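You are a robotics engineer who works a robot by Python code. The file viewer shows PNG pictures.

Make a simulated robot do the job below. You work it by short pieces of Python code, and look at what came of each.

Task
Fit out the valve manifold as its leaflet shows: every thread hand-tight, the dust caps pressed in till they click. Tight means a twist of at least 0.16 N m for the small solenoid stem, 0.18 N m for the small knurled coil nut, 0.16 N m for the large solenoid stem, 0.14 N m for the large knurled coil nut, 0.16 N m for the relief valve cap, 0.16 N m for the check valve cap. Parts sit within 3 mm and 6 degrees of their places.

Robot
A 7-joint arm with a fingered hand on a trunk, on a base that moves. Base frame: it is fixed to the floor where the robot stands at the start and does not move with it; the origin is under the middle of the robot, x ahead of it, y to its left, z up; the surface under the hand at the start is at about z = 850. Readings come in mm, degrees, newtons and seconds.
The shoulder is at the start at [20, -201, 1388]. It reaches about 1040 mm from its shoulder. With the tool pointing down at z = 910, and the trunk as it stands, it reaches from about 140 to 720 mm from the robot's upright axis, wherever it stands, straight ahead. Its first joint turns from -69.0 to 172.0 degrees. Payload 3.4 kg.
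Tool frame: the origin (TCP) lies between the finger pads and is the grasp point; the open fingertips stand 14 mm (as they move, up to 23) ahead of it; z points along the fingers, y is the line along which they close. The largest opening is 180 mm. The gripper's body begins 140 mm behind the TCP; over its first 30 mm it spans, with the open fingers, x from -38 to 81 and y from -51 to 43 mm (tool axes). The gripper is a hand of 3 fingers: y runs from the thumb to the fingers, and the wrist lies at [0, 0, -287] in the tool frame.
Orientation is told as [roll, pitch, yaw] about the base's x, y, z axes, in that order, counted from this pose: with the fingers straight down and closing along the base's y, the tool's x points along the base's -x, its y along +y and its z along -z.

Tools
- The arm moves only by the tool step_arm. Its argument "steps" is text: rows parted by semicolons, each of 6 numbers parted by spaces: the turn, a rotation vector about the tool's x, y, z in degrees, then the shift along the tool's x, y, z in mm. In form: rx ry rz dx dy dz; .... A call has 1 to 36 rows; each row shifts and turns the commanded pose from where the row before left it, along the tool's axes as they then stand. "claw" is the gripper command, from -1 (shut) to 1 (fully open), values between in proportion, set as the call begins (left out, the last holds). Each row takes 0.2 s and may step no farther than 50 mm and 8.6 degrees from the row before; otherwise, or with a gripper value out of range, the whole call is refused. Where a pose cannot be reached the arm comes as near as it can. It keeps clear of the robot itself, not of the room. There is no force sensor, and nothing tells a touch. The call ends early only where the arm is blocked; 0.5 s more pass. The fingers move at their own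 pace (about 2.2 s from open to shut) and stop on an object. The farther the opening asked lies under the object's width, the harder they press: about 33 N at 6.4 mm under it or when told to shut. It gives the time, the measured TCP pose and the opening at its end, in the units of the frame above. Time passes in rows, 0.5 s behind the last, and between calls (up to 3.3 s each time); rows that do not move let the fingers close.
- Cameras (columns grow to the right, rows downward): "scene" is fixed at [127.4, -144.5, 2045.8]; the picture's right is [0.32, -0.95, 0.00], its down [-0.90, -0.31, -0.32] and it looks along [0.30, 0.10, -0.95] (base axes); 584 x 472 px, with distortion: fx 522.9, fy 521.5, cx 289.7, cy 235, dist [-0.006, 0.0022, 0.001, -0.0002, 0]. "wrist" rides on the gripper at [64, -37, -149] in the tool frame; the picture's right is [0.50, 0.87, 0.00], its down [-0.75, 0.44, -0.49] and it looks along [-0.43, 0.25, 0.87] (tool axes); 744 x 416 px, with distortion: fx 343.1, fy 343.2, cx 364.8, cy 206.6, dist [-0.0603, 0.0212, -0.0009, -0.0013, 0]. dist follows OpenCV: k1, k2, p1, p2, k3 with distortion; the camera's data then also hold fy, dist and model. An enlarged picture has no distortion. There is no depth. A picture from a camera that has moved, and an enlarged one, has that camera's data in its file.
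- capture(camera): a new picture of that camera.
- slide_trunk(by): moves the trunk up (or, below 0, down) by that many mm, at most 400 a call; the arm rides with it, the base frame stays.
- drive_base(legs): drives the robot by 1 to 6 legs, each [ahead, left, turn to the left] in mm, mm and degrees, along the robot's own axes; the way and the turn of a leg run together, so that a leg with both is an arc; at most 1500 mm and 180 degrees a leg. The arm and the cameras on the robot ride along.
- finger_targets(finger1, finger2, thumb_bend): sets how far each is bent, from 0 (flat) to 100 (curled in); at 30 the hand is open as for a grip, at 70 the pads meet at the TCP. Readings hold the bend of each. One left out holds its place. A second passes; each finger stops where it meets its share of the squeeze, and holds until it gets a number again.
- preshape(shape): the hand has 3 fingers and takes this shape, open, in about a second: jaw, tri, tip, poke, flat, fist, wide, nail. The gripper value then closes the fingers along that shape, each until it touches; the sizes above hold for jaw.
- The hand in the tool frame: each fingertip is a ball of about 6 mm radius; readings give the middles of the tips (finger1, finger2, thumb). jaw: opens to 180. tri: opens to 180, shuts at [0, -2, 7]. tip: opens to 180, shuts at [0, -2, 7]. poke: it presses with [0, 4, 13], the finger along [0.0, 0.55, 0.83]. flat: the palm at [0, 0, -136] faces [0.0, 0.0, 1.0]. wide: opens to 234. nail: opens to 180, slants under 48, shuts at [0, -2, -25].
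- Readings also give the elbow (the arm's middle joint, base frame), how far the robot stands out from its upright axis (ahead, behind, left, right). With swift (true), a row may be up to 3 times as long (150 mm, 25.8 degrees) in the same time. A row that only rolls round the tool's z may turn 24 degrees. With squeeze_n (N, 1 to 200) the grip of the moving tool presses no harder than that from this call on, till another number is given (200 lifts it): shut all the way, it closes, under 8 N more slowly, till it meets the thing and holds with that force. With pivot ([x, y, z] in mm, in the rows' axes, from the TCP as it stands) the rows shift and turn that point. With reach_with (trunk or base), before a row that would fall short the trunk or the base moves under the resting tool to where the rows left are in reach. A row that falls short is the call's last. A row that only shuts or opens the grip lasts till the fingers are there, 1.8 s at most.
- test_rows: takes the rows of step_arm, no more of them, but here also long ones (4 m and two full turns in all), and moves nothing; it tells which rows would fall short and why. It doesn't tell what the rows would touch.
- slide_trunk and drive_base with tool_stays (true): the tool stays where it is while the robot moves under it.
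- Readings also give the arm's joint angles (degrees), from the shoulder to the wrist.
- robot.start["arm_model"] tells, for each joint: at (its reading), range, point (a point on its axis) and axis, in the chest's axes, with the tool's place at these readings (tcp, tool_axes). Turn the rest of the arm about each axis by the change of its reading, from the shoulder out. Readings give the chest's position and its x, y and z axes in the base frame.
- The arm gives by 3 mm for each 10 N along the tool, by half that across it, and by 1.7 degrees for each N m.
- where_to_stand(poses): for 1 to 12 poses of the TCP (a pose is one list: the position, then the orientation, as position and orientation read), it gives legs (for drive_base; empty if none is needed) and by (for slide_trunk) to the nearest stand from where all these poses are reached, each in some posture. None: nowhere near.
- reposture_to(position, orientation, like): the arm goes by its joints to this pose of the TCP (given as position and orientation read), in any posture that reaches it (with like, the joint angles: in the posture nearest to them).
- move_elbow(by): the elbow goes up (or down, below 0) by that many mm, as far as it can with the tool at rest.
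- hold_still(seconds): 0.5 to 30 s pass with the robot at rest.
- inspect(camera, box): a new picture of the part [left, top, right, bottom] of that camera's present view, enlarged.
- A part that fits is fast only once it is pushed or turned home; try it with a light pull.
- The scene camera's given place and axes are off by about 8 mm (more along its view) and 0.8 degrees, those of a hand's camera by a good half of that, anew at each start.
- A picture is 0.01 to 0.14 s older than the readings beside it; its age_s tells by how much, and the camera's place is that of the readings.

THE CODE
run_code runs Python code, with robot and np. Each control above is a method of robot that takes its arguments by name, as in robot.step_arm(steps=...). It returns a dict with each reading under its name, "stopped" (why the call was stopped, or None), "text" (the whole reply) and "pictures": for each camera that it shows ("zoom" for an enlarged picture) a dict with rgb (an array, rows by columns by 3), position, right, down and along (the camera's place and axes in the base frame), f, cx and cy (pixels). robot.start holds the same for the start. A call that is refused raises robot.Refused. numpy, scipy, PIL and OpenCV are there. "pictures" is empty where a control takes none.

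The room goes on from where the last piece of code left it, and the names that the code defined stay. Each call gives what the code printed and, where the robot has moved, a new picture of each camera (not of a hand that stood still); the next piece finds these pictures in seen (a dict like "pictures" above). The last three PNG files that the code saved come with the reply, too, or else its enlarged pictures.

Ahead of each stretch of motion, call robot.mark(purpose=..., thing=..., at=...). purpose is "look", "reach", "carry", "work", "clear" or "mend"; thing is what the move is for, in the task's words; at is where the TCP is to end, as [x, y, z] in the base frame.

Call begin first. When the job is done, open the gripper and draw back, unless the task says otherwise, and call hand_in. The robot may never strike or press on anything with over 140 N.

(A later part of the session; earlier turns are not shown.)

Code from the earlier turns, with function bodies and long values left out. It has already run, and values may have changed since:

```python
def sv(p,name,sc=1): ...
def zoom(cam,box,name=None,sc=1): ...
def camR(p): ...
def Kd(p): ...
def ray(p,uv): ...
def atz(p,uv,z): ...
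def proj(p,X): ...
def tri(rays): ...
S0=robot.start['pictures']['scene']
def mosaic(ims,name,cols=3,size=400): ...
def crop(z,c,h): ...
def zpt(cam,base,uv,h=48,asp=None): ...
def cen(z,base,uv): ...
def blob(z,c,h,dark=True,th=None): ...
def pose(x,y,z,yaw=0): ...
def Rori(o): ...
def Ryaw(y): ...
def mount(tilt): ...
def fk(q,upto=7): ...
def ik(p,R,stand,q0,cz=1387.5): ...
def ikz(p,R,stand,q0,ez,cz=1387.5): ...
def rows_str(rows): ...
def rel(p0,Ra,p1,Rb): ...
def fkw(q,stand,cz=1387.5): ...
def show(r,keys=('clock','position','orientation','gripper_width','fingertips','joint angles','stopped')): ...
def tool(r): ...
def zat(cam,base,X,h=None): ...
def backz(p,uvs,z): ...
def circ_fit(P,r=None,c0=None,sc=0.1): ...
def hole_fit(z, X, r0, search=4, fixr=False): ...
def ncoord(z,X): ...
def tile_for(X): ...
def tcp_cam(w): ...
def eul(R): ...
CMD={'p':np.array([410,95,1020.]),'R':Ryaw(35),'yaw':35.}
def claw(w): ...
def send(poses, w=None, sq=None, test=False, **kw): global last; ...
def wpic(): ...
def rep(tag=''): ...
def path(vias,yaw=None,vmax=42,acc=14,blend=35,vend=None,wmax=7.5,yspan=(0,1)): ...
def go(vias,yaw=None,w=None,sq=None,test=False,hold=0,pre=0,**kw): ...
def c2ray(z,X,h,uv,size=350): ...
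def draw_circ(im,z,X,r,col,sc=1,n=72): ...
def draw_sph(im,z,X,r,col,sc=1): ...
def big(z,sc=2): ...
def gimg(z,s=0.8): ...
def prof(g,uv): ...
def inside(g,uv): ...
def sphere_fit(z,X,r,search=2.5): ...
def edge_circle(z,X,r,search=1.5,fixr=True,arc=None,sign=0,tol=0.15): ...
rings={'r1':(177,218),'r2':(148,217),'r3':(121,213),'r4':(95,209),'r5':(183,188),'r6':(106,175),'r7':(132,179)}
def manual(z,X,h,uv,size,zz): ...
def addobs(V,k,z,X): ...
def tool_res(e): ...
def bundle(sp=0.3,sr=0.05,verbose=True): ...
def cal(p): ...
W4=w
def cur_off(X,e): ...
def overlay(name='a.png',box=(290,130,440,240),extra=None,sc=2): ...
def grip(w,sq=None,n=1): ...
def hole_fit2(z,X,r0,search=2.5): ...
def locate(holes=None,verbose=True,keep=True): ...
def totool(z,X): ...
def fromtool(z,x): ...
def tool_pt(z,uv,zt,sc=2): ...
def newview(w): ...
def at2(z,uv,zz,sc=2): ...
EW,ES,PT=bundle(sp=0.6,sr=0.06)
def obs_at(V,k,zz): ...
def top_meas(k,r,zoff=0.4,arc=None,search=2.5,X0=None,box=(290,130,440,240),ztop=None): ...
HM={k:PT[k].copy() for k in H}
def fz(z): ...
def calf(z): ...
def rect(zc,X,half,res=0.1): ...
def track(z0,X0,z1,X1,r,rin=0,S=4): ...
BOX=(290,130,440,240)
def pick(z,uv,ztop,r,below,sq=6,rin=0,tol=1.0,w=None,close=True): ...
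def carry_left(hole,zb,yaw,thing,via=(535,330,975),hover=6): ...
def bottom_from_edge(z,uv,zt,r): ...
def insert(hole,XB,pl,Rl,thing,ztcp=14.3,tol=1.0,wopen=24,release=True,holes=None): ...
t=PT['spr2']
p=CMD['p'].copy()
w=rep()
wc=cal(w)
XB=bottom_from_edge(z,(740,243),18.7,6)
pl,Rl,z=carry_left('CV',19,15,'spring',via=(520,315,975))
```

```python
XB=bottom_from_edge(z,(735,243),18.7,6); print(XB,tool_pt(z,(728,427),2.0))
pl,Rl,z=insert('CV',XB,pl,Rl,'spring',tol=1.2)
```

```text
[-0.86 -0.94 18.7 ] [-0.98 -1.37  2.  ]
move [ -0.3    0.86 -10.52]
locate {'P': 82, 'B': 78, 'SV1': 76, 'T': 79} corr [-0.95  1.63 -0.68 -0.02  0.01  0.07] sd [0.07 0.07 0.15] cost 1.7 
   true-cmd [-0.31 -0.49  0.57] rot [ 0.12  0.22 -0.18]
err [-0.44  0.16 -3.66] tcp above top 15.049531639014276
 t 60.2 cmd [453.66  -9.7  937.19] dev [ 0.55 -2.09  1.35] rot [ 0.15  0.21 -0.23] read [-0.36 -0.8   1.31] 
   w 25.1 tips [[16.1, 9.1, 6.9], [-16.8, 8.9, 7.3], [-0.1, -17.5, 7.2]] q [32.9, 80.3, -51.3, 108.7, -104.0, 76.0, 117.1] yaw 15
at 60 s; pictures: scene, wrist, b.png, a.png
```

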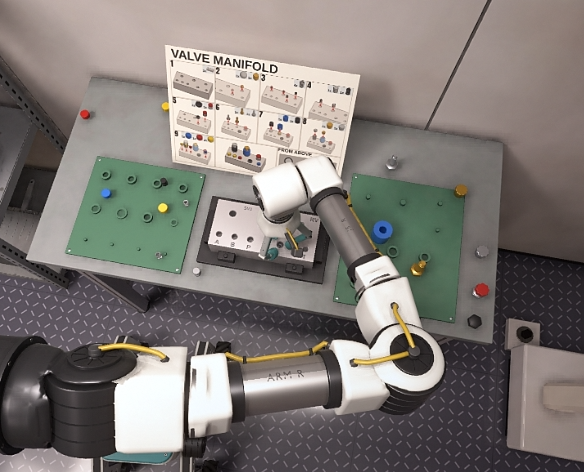

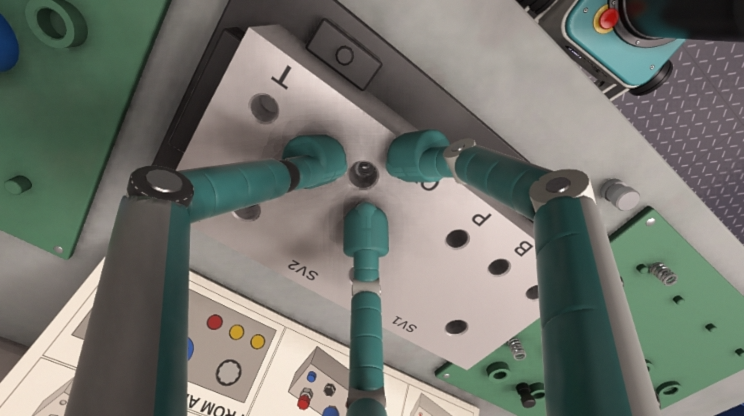

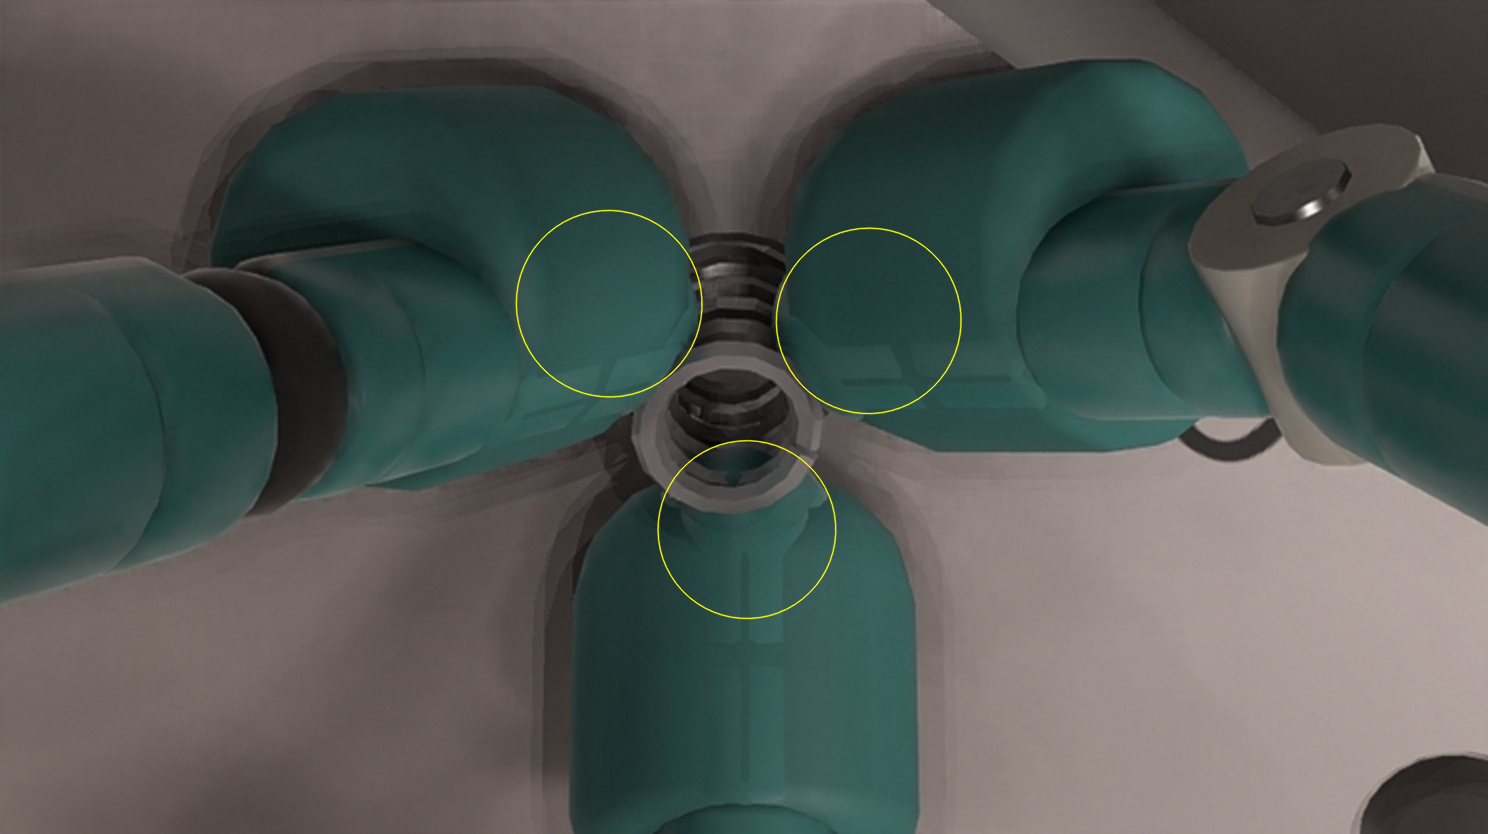

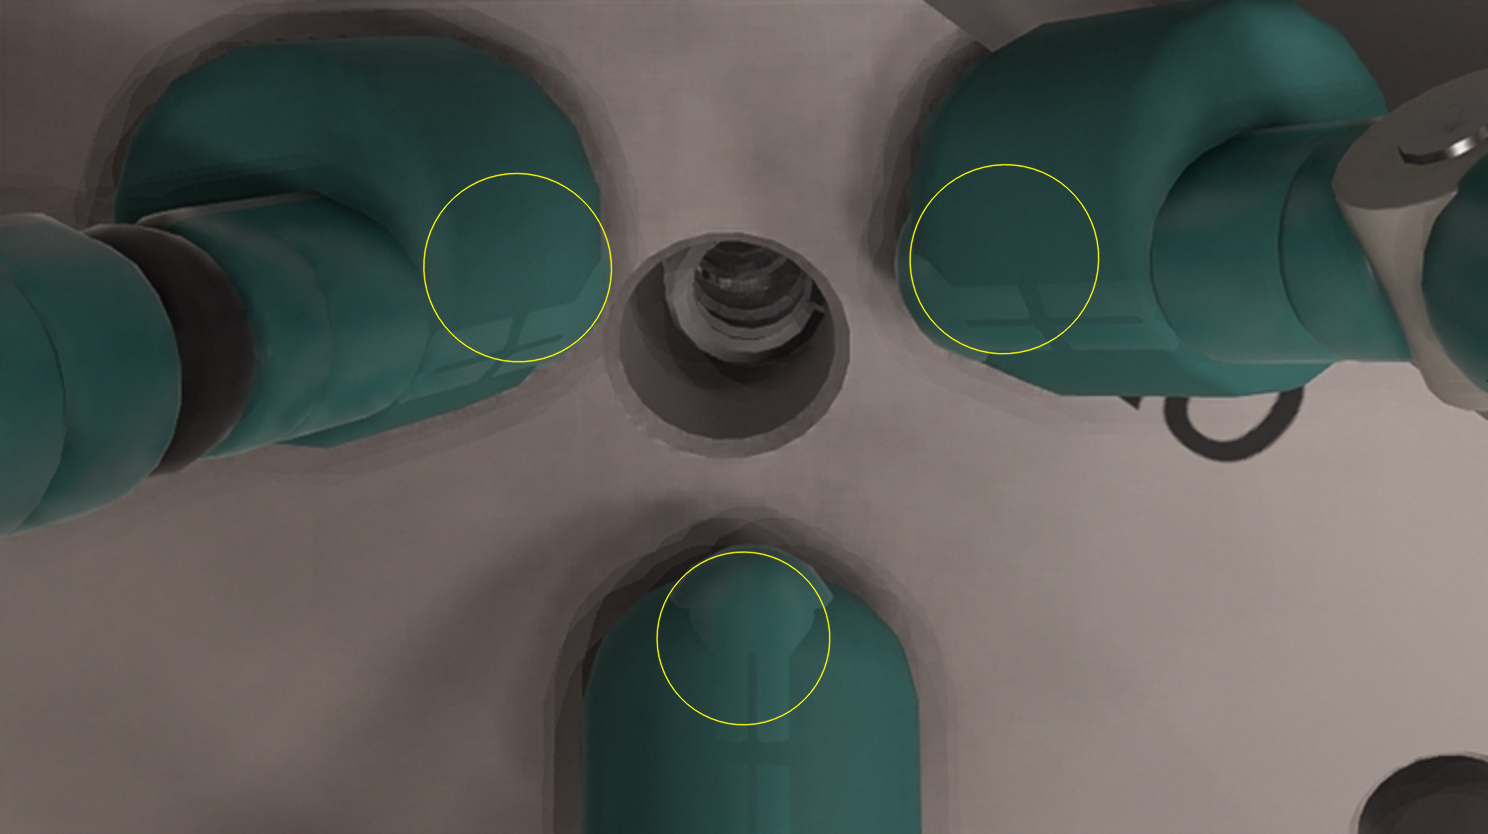

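```python
wc=cal(wpic()); zz=zat('wrist',wc,HM['CV']); c=crop(zz,proj(cal(zz),HM['CV']),130); sv(np.clip(c.astype(float)*2,0,255).astype(np.uint8),'b.png',3)
t=PT['spr3']; p=CMD['p'].copy()
robot.mark(purpose='reach',thing='spring',at=[float(t[0]),float(t[1]),879])
go([(p[0],p[1],965),(t[0]-3,t[1]-3,965),(t[0],t[1],899)],25,blend=45,acc=12,vend=7)
w=rep(); z=overlay()
```

```text
t 63.3 cmd [497.02 243.67 899.  ] dev [ 0.92 -1.37 -0.71] rot [-0.16  0.04  0.01] read [ 0.88 -2.77 -0.2 ] 
   w 25.6 tips [[16.1, 9.1, 6.9], [-16.8, 8.9, 7.3], [-0.1, -17.5, 7.2]] q [46.9, 41.4, -58.8, 95.6, -121.1, 92.5, 124.6] yaw 25
at 63 s; pictures: scene, wrist, b.png, a.png
```

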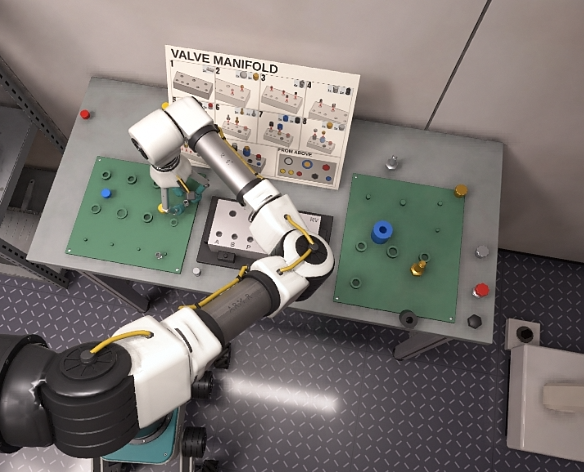

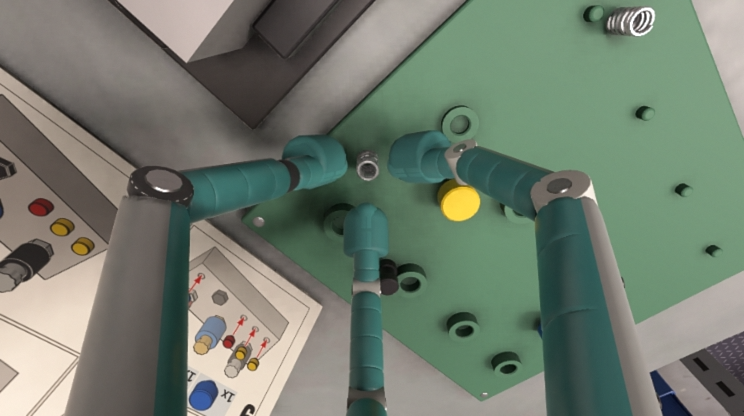

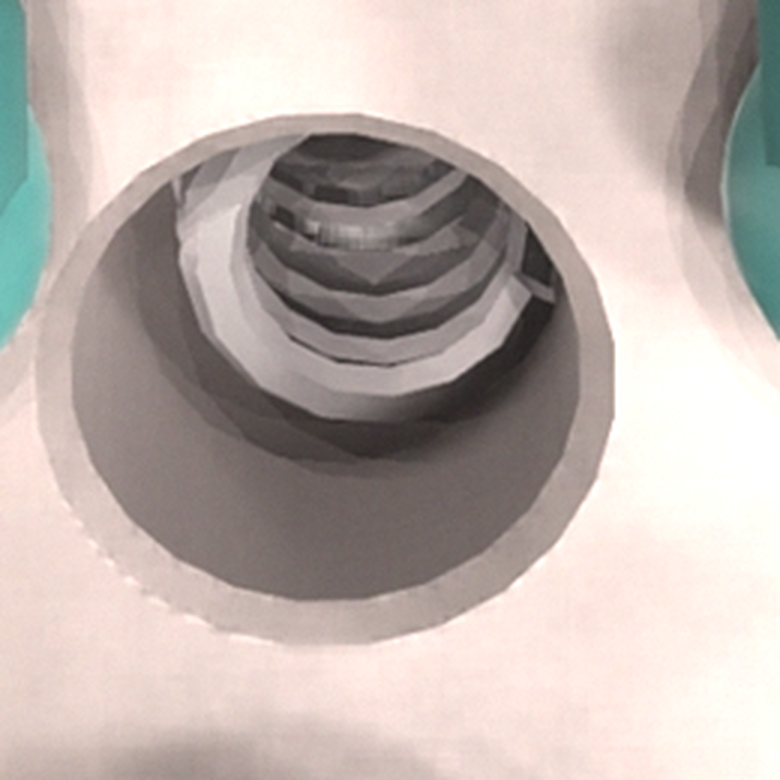

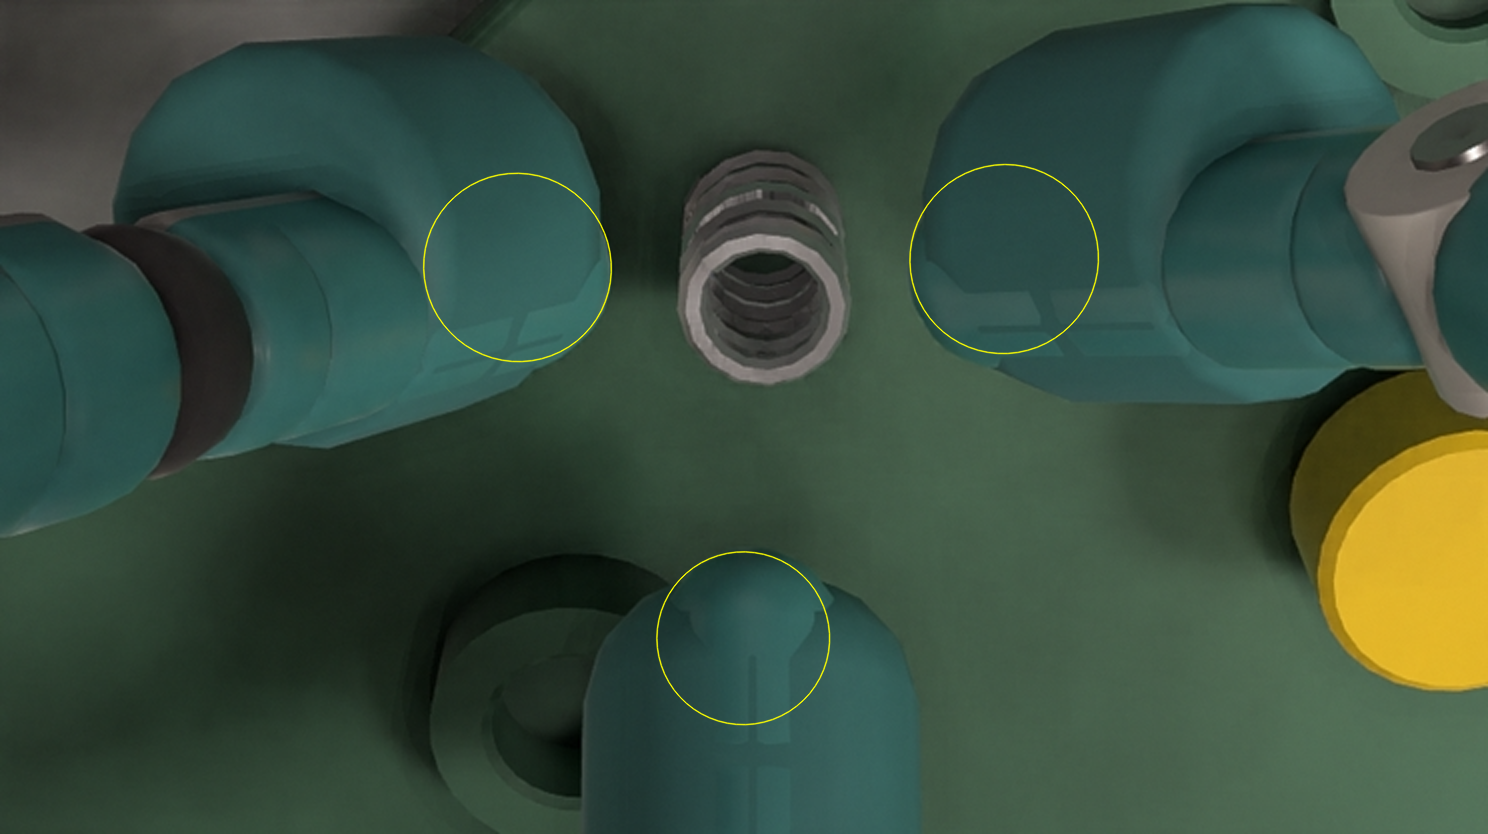

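```python
z0=calf(z); Xs=at2(z0,(765,307),875.6)
sc_=cal(S0)
for k,uv in rings.items(): 
    t=cal(tile_for(atz(S0,uv,864))); print(k,atz(sc_,uv,868))
Xr=at2(z0,(577,722),869.5); d=Xr-Xs; print(Xs,Xr,np.hypot(*d[:2]),np.degrees(np.arctan2(d[1],d[0])))
for y in (25,35,45):
    a=np.radians(y+30); c=Xs[:2]+28*np.array([np.cos(a),np.sin(a)]); print(y,np.linalg.norm(c-Xr[:2]))
```

```text
r1 [454.53 249.78 868.  ]
r2 [434.58 316.41 868.  ]
r3 [423.19 381.84 868.  ]
r4 [412.53 445.34 868.  ]
r5 [531.57 266.15 868.  ]
r6 [502.95 458.75 868.  ]
r7 [513.62 393.76 868.  ]
[497.72 243.5  875.6 ] [532.23 266.81 869.5 ] 41.64167925572203 34.0339146603488
25 18.452295105028433
35 22.769744769983717
45 27.517107883724574
at 63 s; pictures: none, as the robot has not moved
```

```python
def pick(z,uv,ztop,r,below,sq=6,rin=0,tol=1.0,w=None,close=True,yaw=None,X=None):
    z0=calf(z); X=at2(z0,uv,ztop) if X is None else X; d=X+[0,0,7-below]-z0['tcp']; dev=z0['tcp']-CMD['p']; print('top',X,'move',d,'dev',dev)
    go([CMD['p']+d+[0.4*dev[0],0.4*dev[1],0.5*dev[2]]],yaw,w=w,vmax=9,acc=5,vend=3,yspan=(0,0.8))
    z1=calf(zoom('wrist',BOX)); X1,sc=track(z0,X,z1,X,r+0.8,rin); e=X1-z1['tcp']; print('offset',e,'score %.2f'%sc)
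    if sc>0.6 and tol<np.hypot(*e[:2])<3:
        send([(CMD['p']+[e[0],e[1],0],CMD['R'])]); z1=calf(zoom('wrist',BOX)); X1,sc=track(z0,X,z1,X,r+0.8,rin); e=X1-z1['tcp']; print('offset',e,'score %.2f'%sc)
    im=big(z1); draw_circ(im,z1,X1,r,(0,255,0),2); draw_circ(im,z1,np.r_[z1['tcp'][:2],ztop],r,(255,0,0),2); sv(im[100:700,350:1150],'b.png')
    if close and sc>0.6 and np.hypot(*e[:2])<1.5: grip(0,sq)
    rep(); return overlay(),-e[2]
z,zt=pick(z,(765,307),875.6,6,3.8,sq=4,rin=3.5,yaw=45,tol=1.2)
```

```text
top [497.72 243.5  875.6 ] move [ -0.21   1.2  -19.9 ] dev [ 0.92 -1.37 -0.3 ]
offset [ 0.42 -0.27 -3.04] score 0.89
 t 65.9 cmd [497.17 244.33 878.95] dev [-0.79 -0.76 -1.12] rot [0.13 0.1  0.11] read [-0.47 -0.93  0.35] 
   w 10.9 tips [[9.0, 4.9, 7.2], [-8.8, 4.7, 6.5], [-0.8, -11.2, 6.5]] q [47.4, 41.5, -62.2, 94.1, -120.9, 88.9, 104.7] yaw 45
at 66 s; pictures: scene, wrist, b.png, a.png
```

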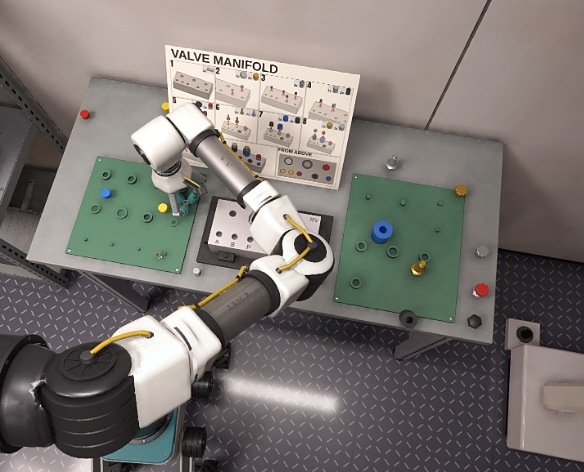

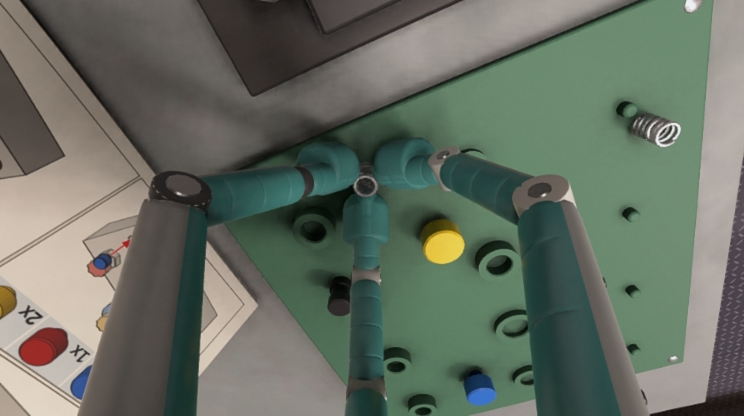

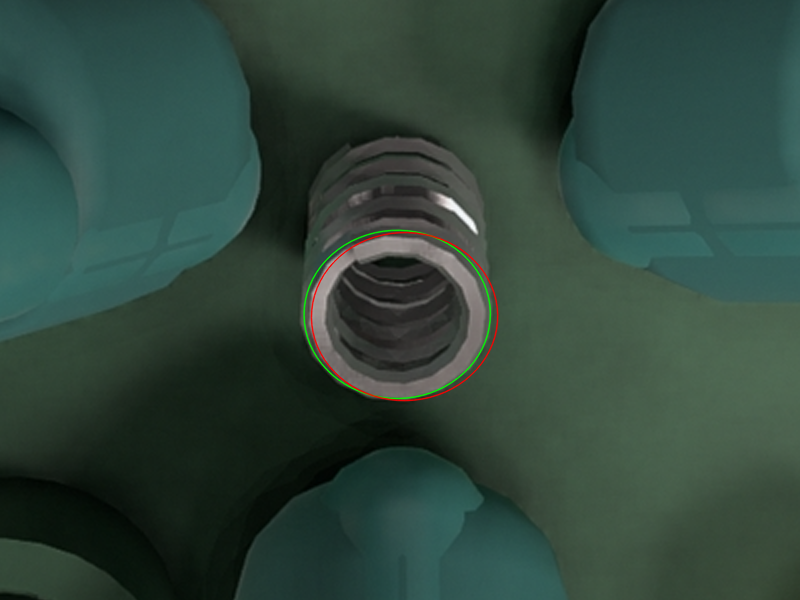

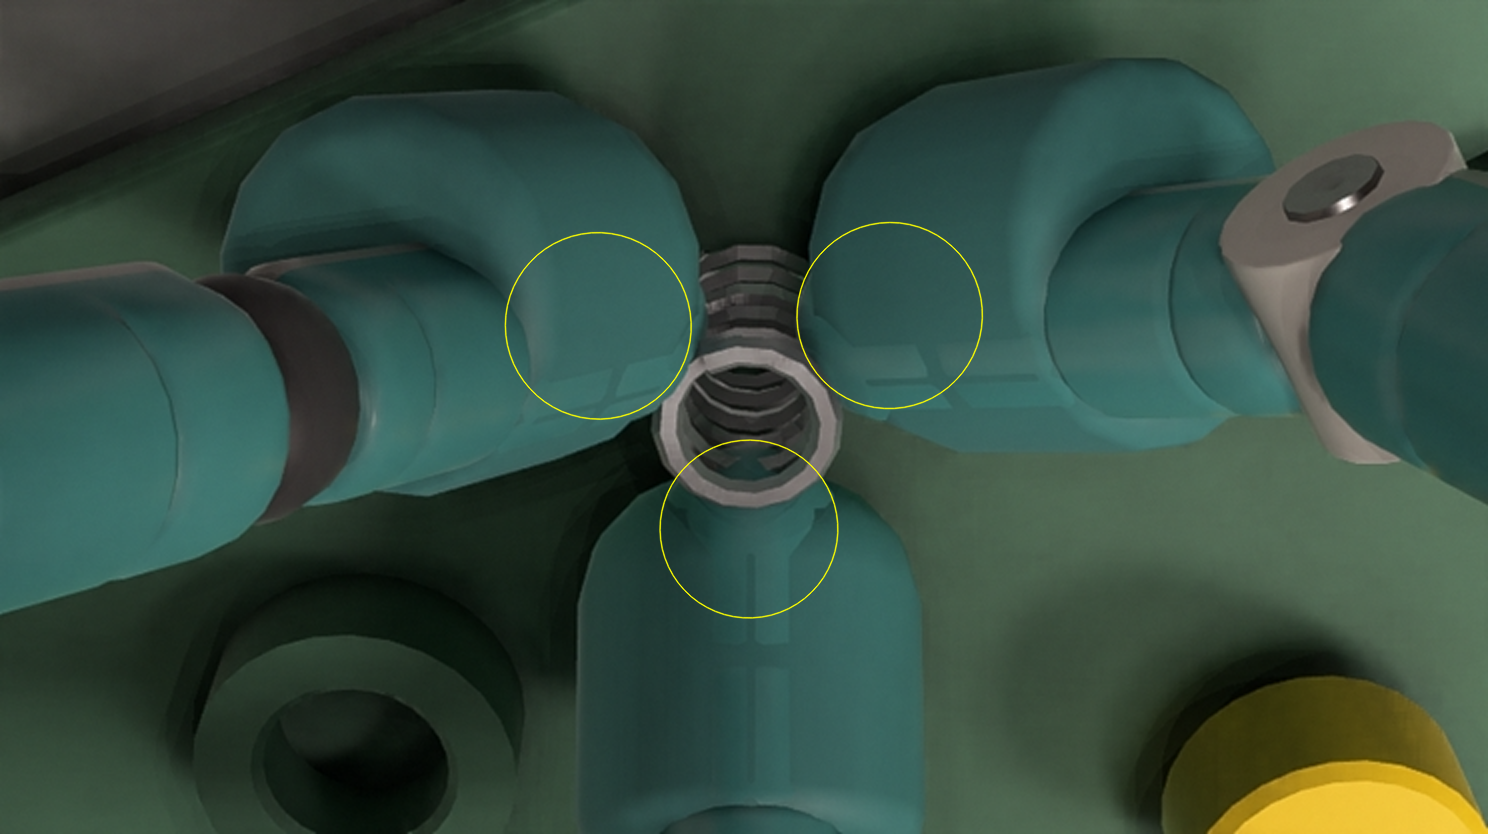

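```python
XB=bottom_from_edge(z,(755,246),19.7,6); print(XB,tool_pt(z,(748,423),3.0))
pl,Rl,z=carry_left('SV2',20,45,'spring',via=None)
```

```text
[-0.71  0.57 19.7 ] [-0.51 -0.15  3.  ]
 t 68.9 cmd [502.27  35.54 948.71] dev [-1.62  0.12 -1.96] rot [0.16 0.14 0.2 ] read [-1.87  0.16 -0.51] 
   w 10.1 tips [[9.0, 4.9, 7.2], [-8.8, 4.7, 6.5], [0.5, -10.1, 6.9]] q [42.2, 70.3, -53.8, 102.6, -106.6, 83.8, 87.9] yaw 45
locate {'CV': 90, 'A': 90, 'B': 90, 'SV1': 90, 'RV': 67} corr [-0.04  0.55  0.95 -0.01 -0.02  0.01] sd [0.06 0.07 0.15] cost 0.7 
   true-cmd [-1.66  0.67 -1.01] rot [0.14 0.12 0.22]
at 69 s; pictures: scene, wrist, a.png
```

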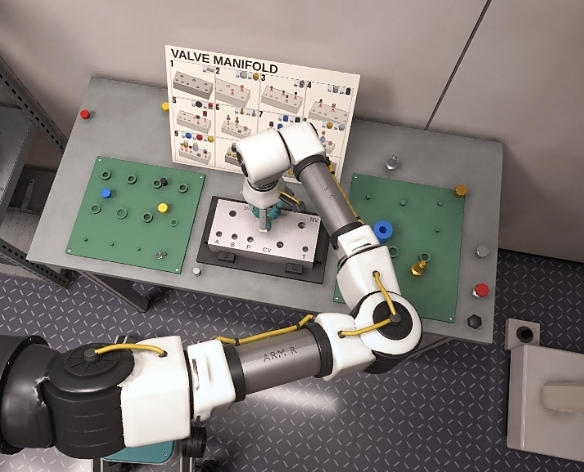

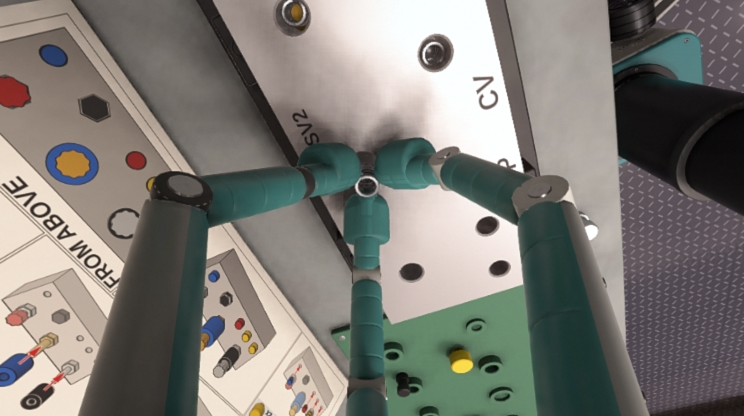

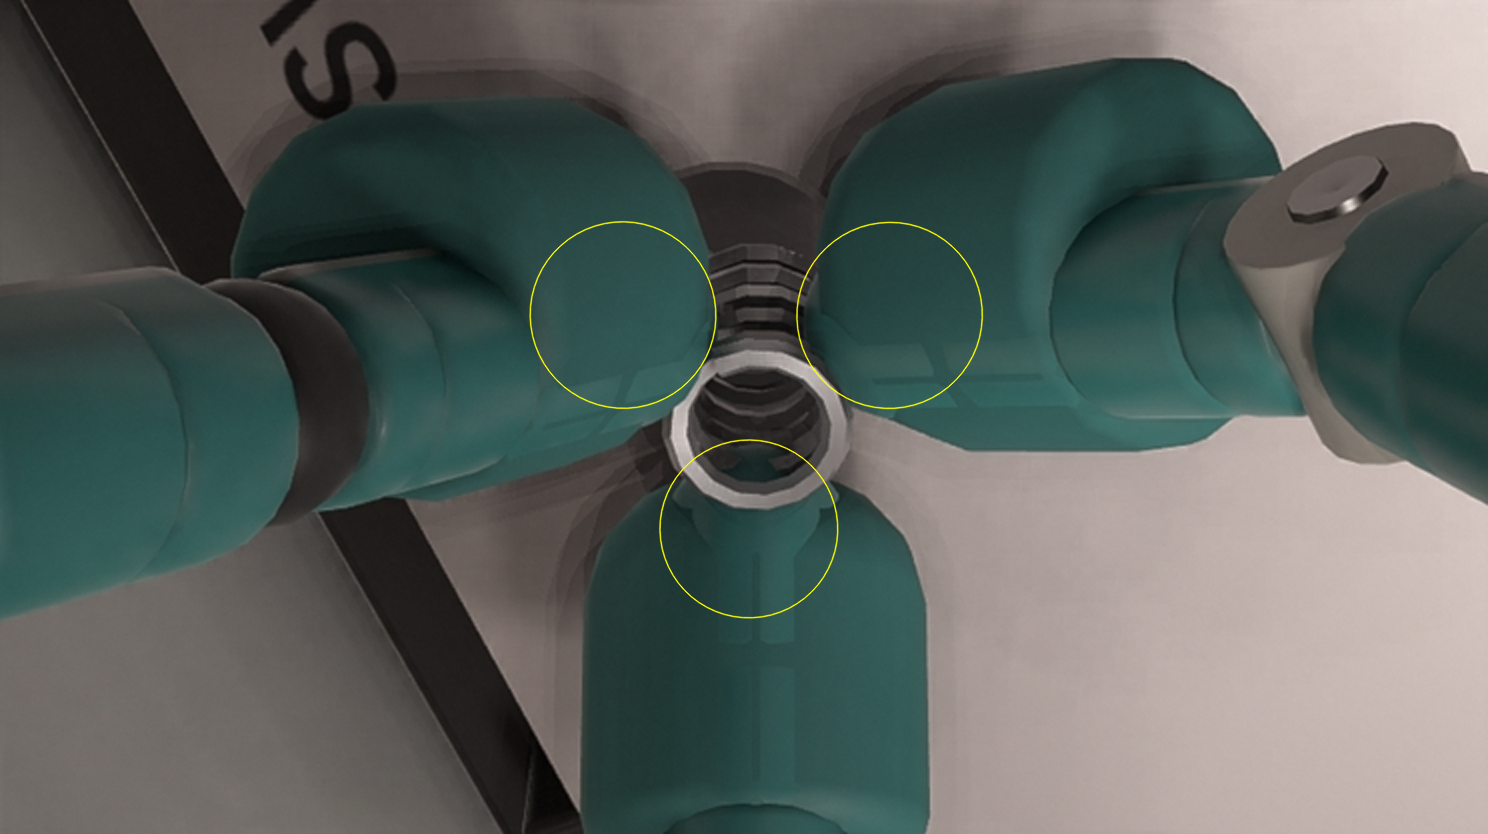

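```python
def look_holes(ks,name='c.png',h=150,gain=1.3):
    wc=cal(wpic()); ims=[]
    for k in ks:
        zz=zat('wrist',wc,HM[k]); ims.append(np.clip(crop(zz,proj(cal(zz),HM[k]),h).astype(float)*gain,0,255).astype(np.uint8))
    mosaic(ims,name,len(ks),600)
look_holes(['CV','RV'])
XB=bottom_from_edge(z,(762,245),19.7,6); print(XB,tool_pt(z,(758,427),3.0))
pl,Rl,z=insert('SV2',XB,pl,Rl,'spring',tol=1.3)
```

```text
[-0.4   0.94 19.7 ] [-0.43  0.54  3.  ]
move [  1.77  -0.6  -11.19]
locate {'CV': 90, 'A': 83, 'B': 90, 'SV1': 89, 'RV': 60} corr [-0.72 -0.82  0.53  0.02  0.02  0.03] sd [0.05 0.06 0.15] cost 0.9 
   true-cmd [-0.94  0.46 -0.1 ] rot [0.16 0.03 0.19]
err [ 0.34 -0.04 -5.  ] tcp above top 14.701187958904029
 t 71.2 cmd [504.04  34.94 937.51] dev [-0.3   1.11 -0.56] rot [0.12 0.   0.17] read [-1.24 -0.94  0.69] 
   w 24.1 tips [[15.5, 9.3, 7.2], [-15.6, 8.3, 7.8], [-0.4, -17.8, 7.7]] q [41.6, 69.8, -54.1, 101.5, -107.2, 82.7, 87.5] yaw 45
at 71 s; pictures: scene, wrist, c.png, b.png, a.png
```

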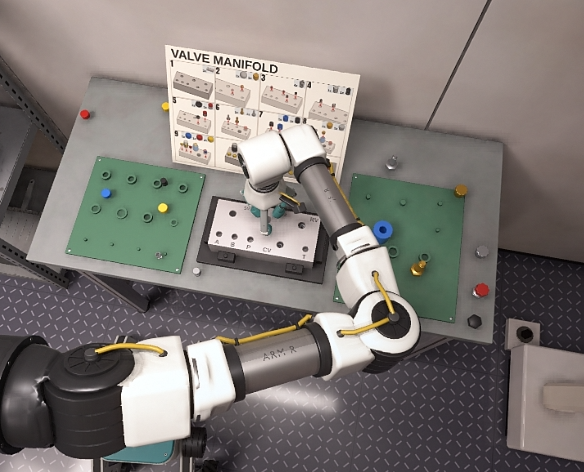

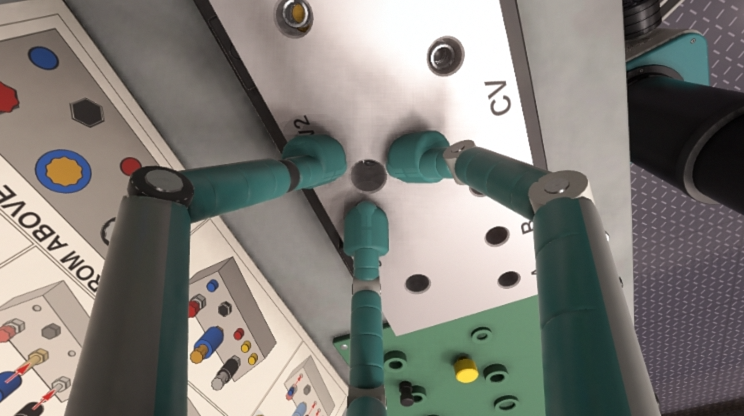

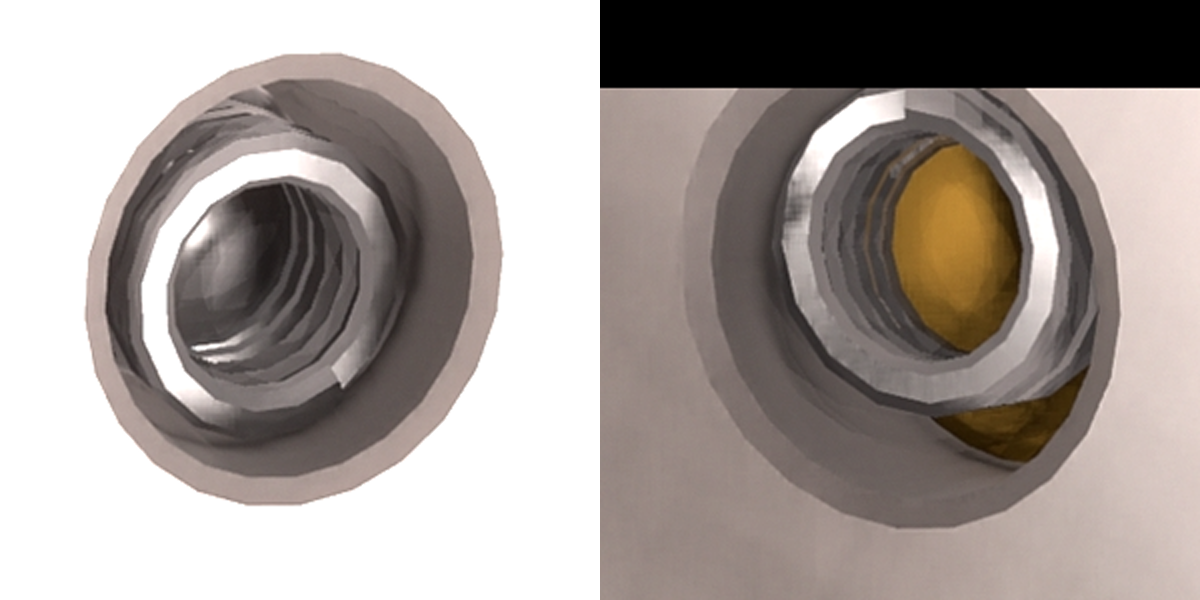

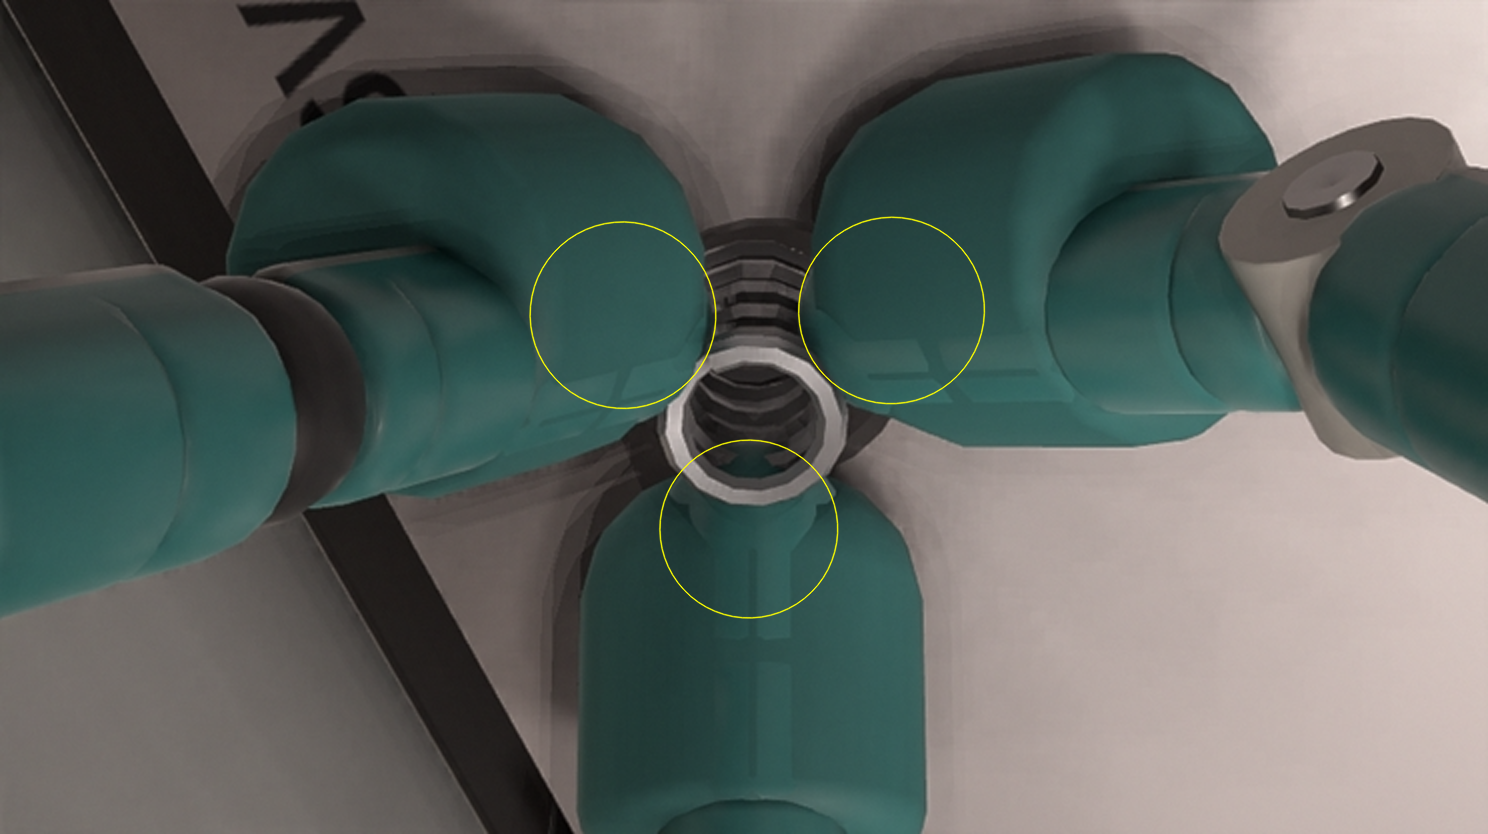

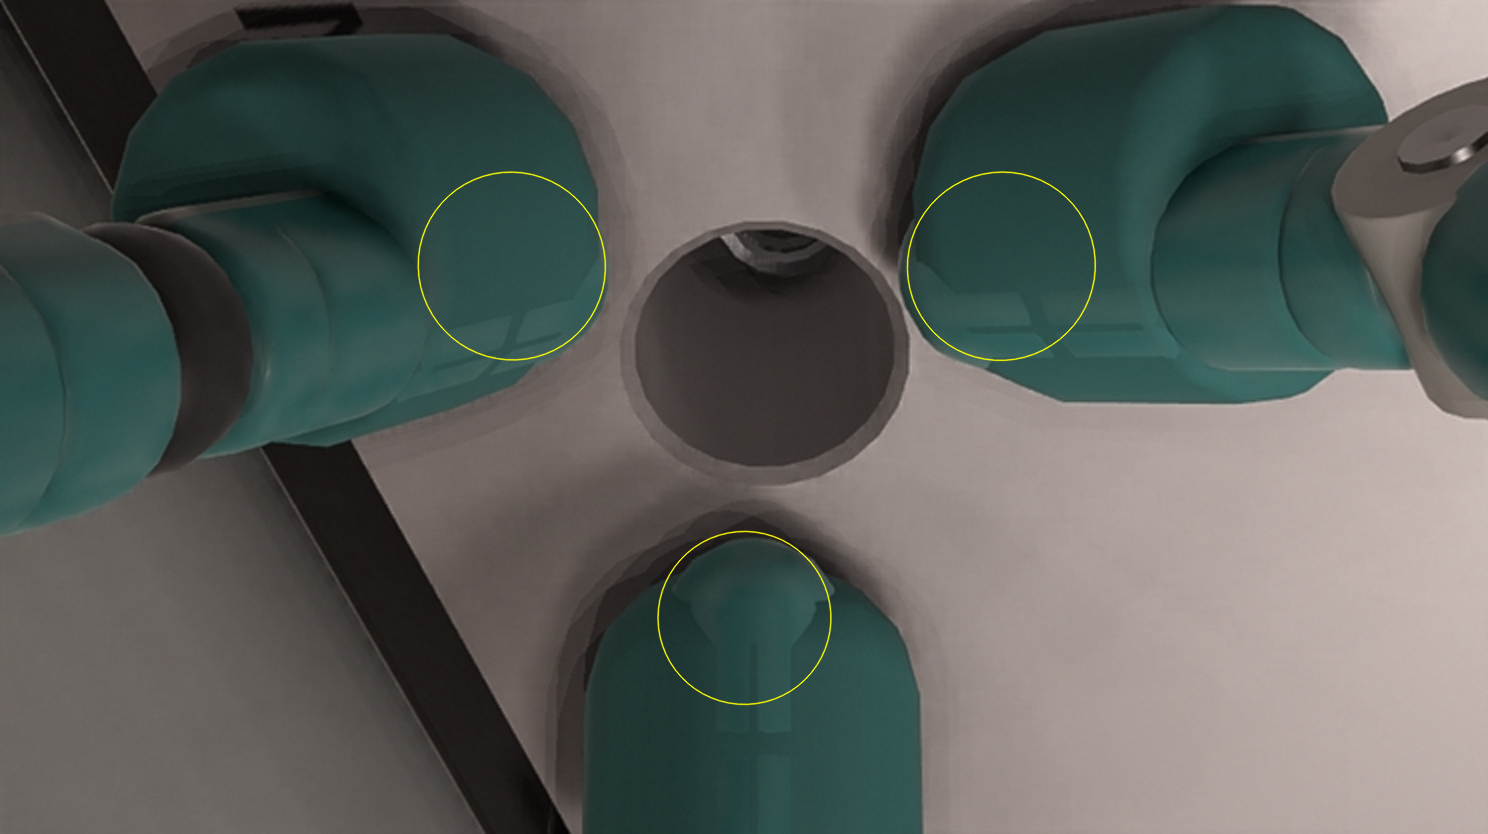

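```python
t=PT['spr4']; pg=atz(cal(W4),(274,77),865.5); d=pg-t; a=np.degrees(np.arctan2(d[1],d[0])); print(pg,np.hypot(*d[:2]),a)
yw=round((a-90)%120); print(yw)
p=CMD['p'].copy()
robot.mark(purpose='reach',thing='spring',at=[float(t[0]),float(t[1]),879])
vias=[(p[0],p[1],965),(t[0]+3,t[1]-3,965),(t[0],t[1],899)]
print(go(vias,yw,test=True))
go(vias,yw,blend=45,acc=12,vend=7,yspan=(0,0.85))
w=rep(); z=overlay()
```

```text
[364.   242.73 865.5 ] 15.041400678064788 -51.50993035303357
98
every row is in reach
fingertips at the last pose, as now bent (base frame): [[348.0, 238.0, 892.0], [343.0, 268.0, 891.0], [372.0, 256.0, 892.0]]
 t 74.2 cmd [354.64 254.5  899.  ] dev [-0.92 -1.96  0.09] rot [-0.27  0.2   0.09] read [-0.64 -2.4   0.4 ] 
   w 24.2 tips [[15.5, 9.3, 7.2], [-15.6, 8.3, 7.8], [-0.4, -17.8, 7.7]] q [45.5, 44.9, -69.2, 117.6, -122.7, 93.0, 72.9] yaw 98
at 74 s; pictures: scene, wrist, a.png
```

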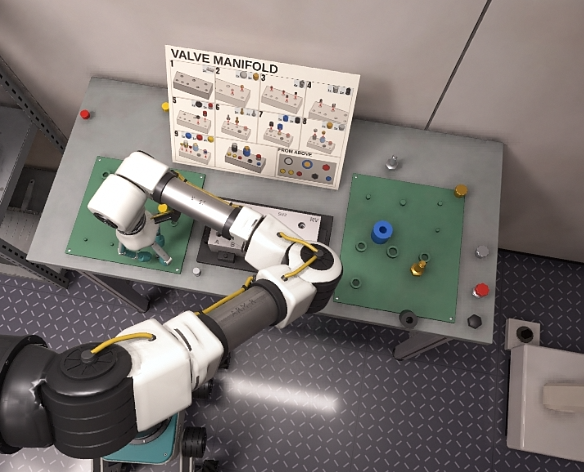

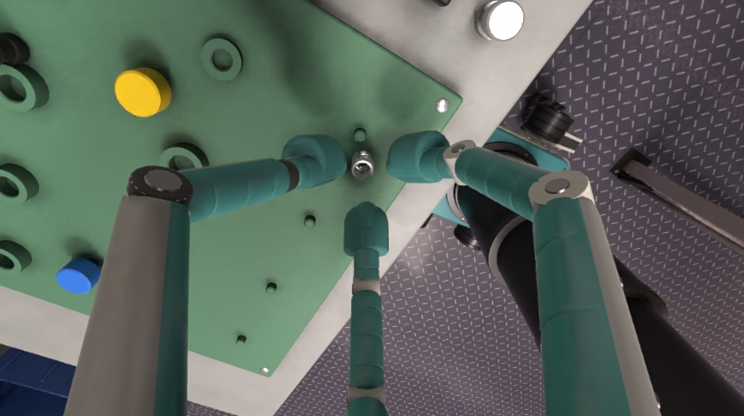

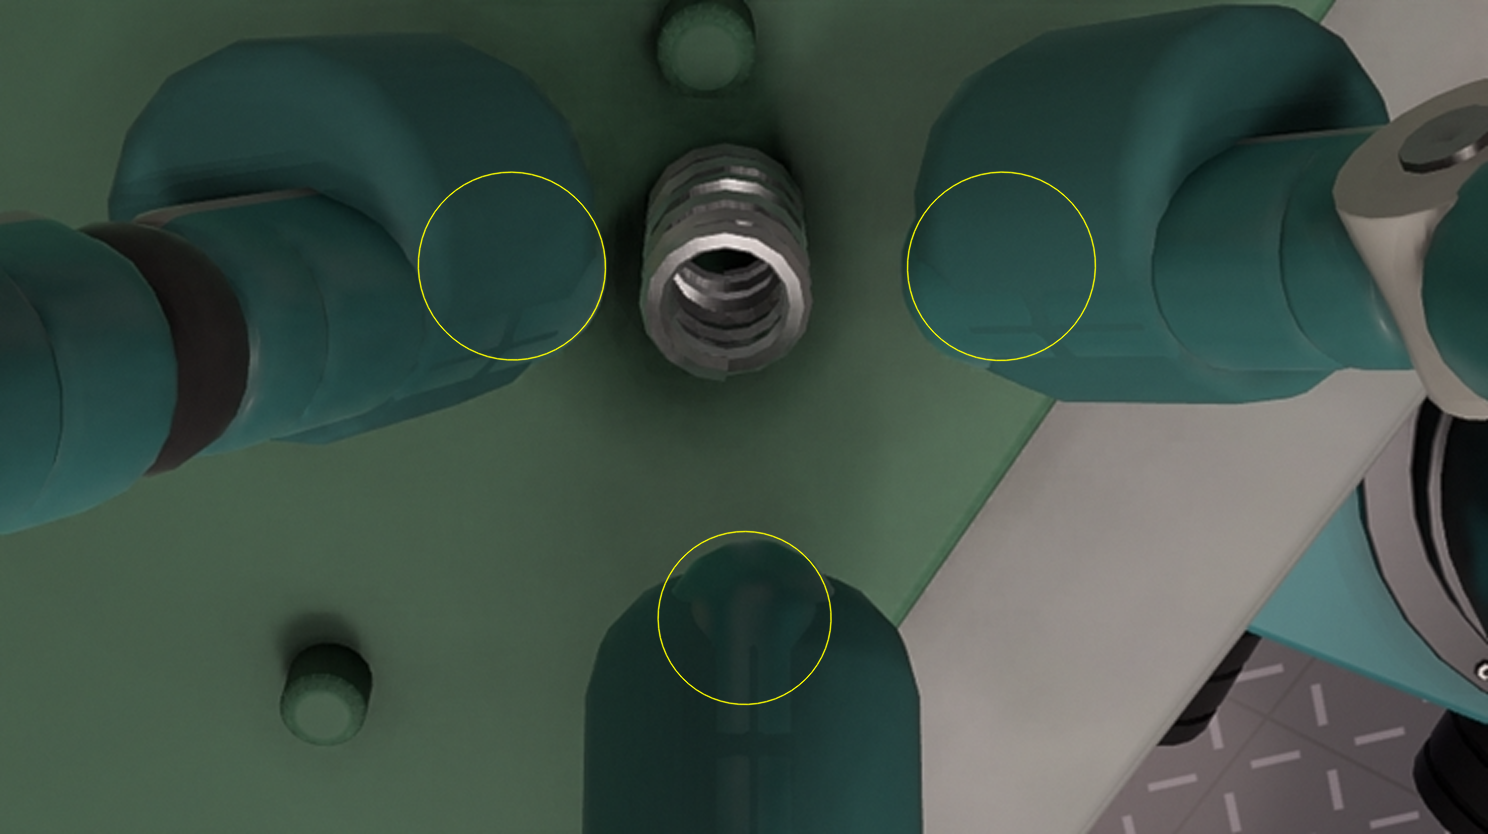

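```python
wc=cal(w); ims=[];ZZ={}; V=newview(w); addobs(V,'spr4',cal(z),at2(cal(z),(726,304),875.6))
for k in ['sspool','ycap1','bluecap','bspool']:
    X=PT[k]; zz=cal(zat('wrist',wc,X)); ZZ[k]=(zz,X); ims.append(crop(zz,proj(zz,X),190))
mosaic(ims,'c.png',4,380)
z,zt=pick(z,(726,304),875.6,6,3.8,sq=4,rin=3.5,tol=1.2)
```

```text
Traceback (most recent call last):
  File "code56", line 4, in <module>
    mosaic(ims,'c.png',4,380)
    ~~~~~~^^^^^^^^^^^^^^^^^^^
  File "code5", line 27, in mosaic
    h,w=im.shape[:2]; s=size/max(h,w); t=cv2.resize(im,(int(w*s),int(h*s)),interpolation=cv2.INTER_CUBIC)
                                         ~~~~~~~~~~^^^^^^^^^^^^^^^^^^^^^^^^^^^^^^^^^^^^^^^^^^^^^^^^^^^^^^
cv2.error: OpenCV(4.12.0) /io/opencv/modules/imgproc/src/resize.cpp:4208: error: (-215:Assertion failed) !ssize.empty() in function 'resize'
at 74 s; pictures: 390_zoom.png, 391_zoom.png, 392_zoom.png
```

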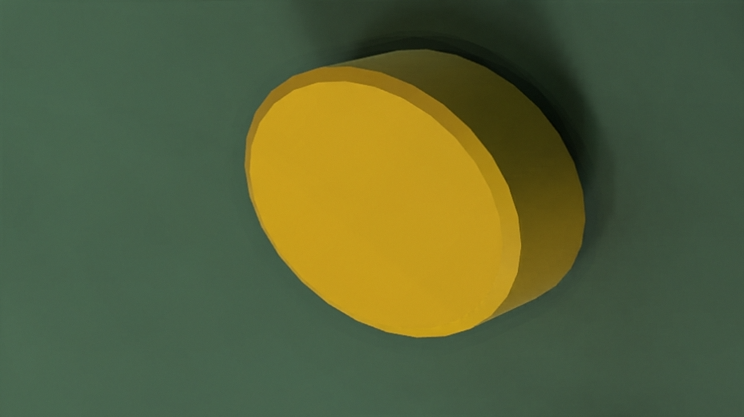

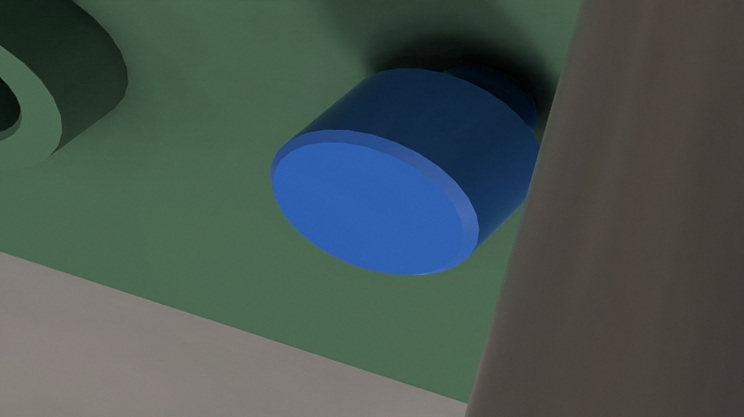

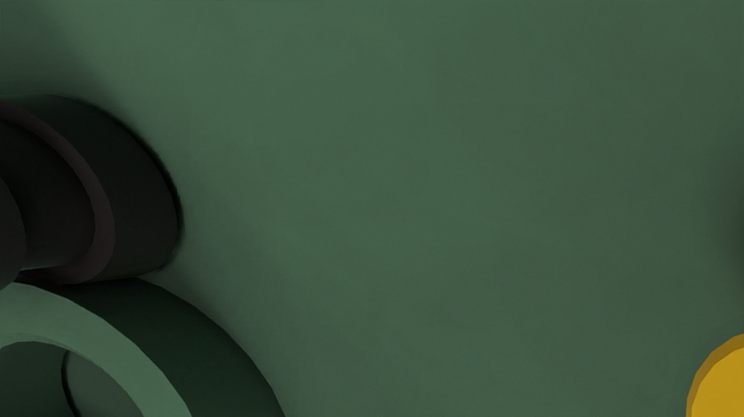

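```python
zz,X=ZZ['ycap1']; addobs(V,'ycap1',zz,atz(zz,(376,209),X[2]))
zz,X=ZZ['bluecap']; addobs(V,'bluecap',zz,atz(zz,(368,208),X[2]))
zz,X=ZZ['sspool']; f=edge_circle(zz,X,7.2,2.0,fixr=False,sign=-1); print(f); 
if f and f[2]>0.8: addobs(V,'sspool',zz,f[0])
sv(zz,'c.png')
z,zt=pick(z,(726,304),875.6,6,3.8,sq=4,rin=3.5,tol=1.2)
```

```text
(array([347.63, 156.93, 872.71]), np.float64(7.698914461211506), 1.0, 69)
top [354.57 254.31 875.6 ] move [  0.85   1.76 -20.36] dev [-0.92 -1.96  0.16]
offset [ 2.26 -0.42 -3.42] score 0.82
offset [ 0.33 -0.55 -3.56] score 0.81
 t 77.1 cmd [357.38 255.06 878.72] dev [-3.39 -0.75  0.85] rot [-0.19  0.07  0.16] read [-2.28 -0.16  0.88] 
   w 9.7 tips [[9.6, 5.3, 7.7], [-8.0, 5.6, 7.6], [0.3, -10.5, 6.3]] q [44.2, 44.2, -70.0, 115.7, -124.5, 91.1, 72.1] yaw 98
at 77 s; pictures: scene, wrist, c.png, b.png, a.png
```

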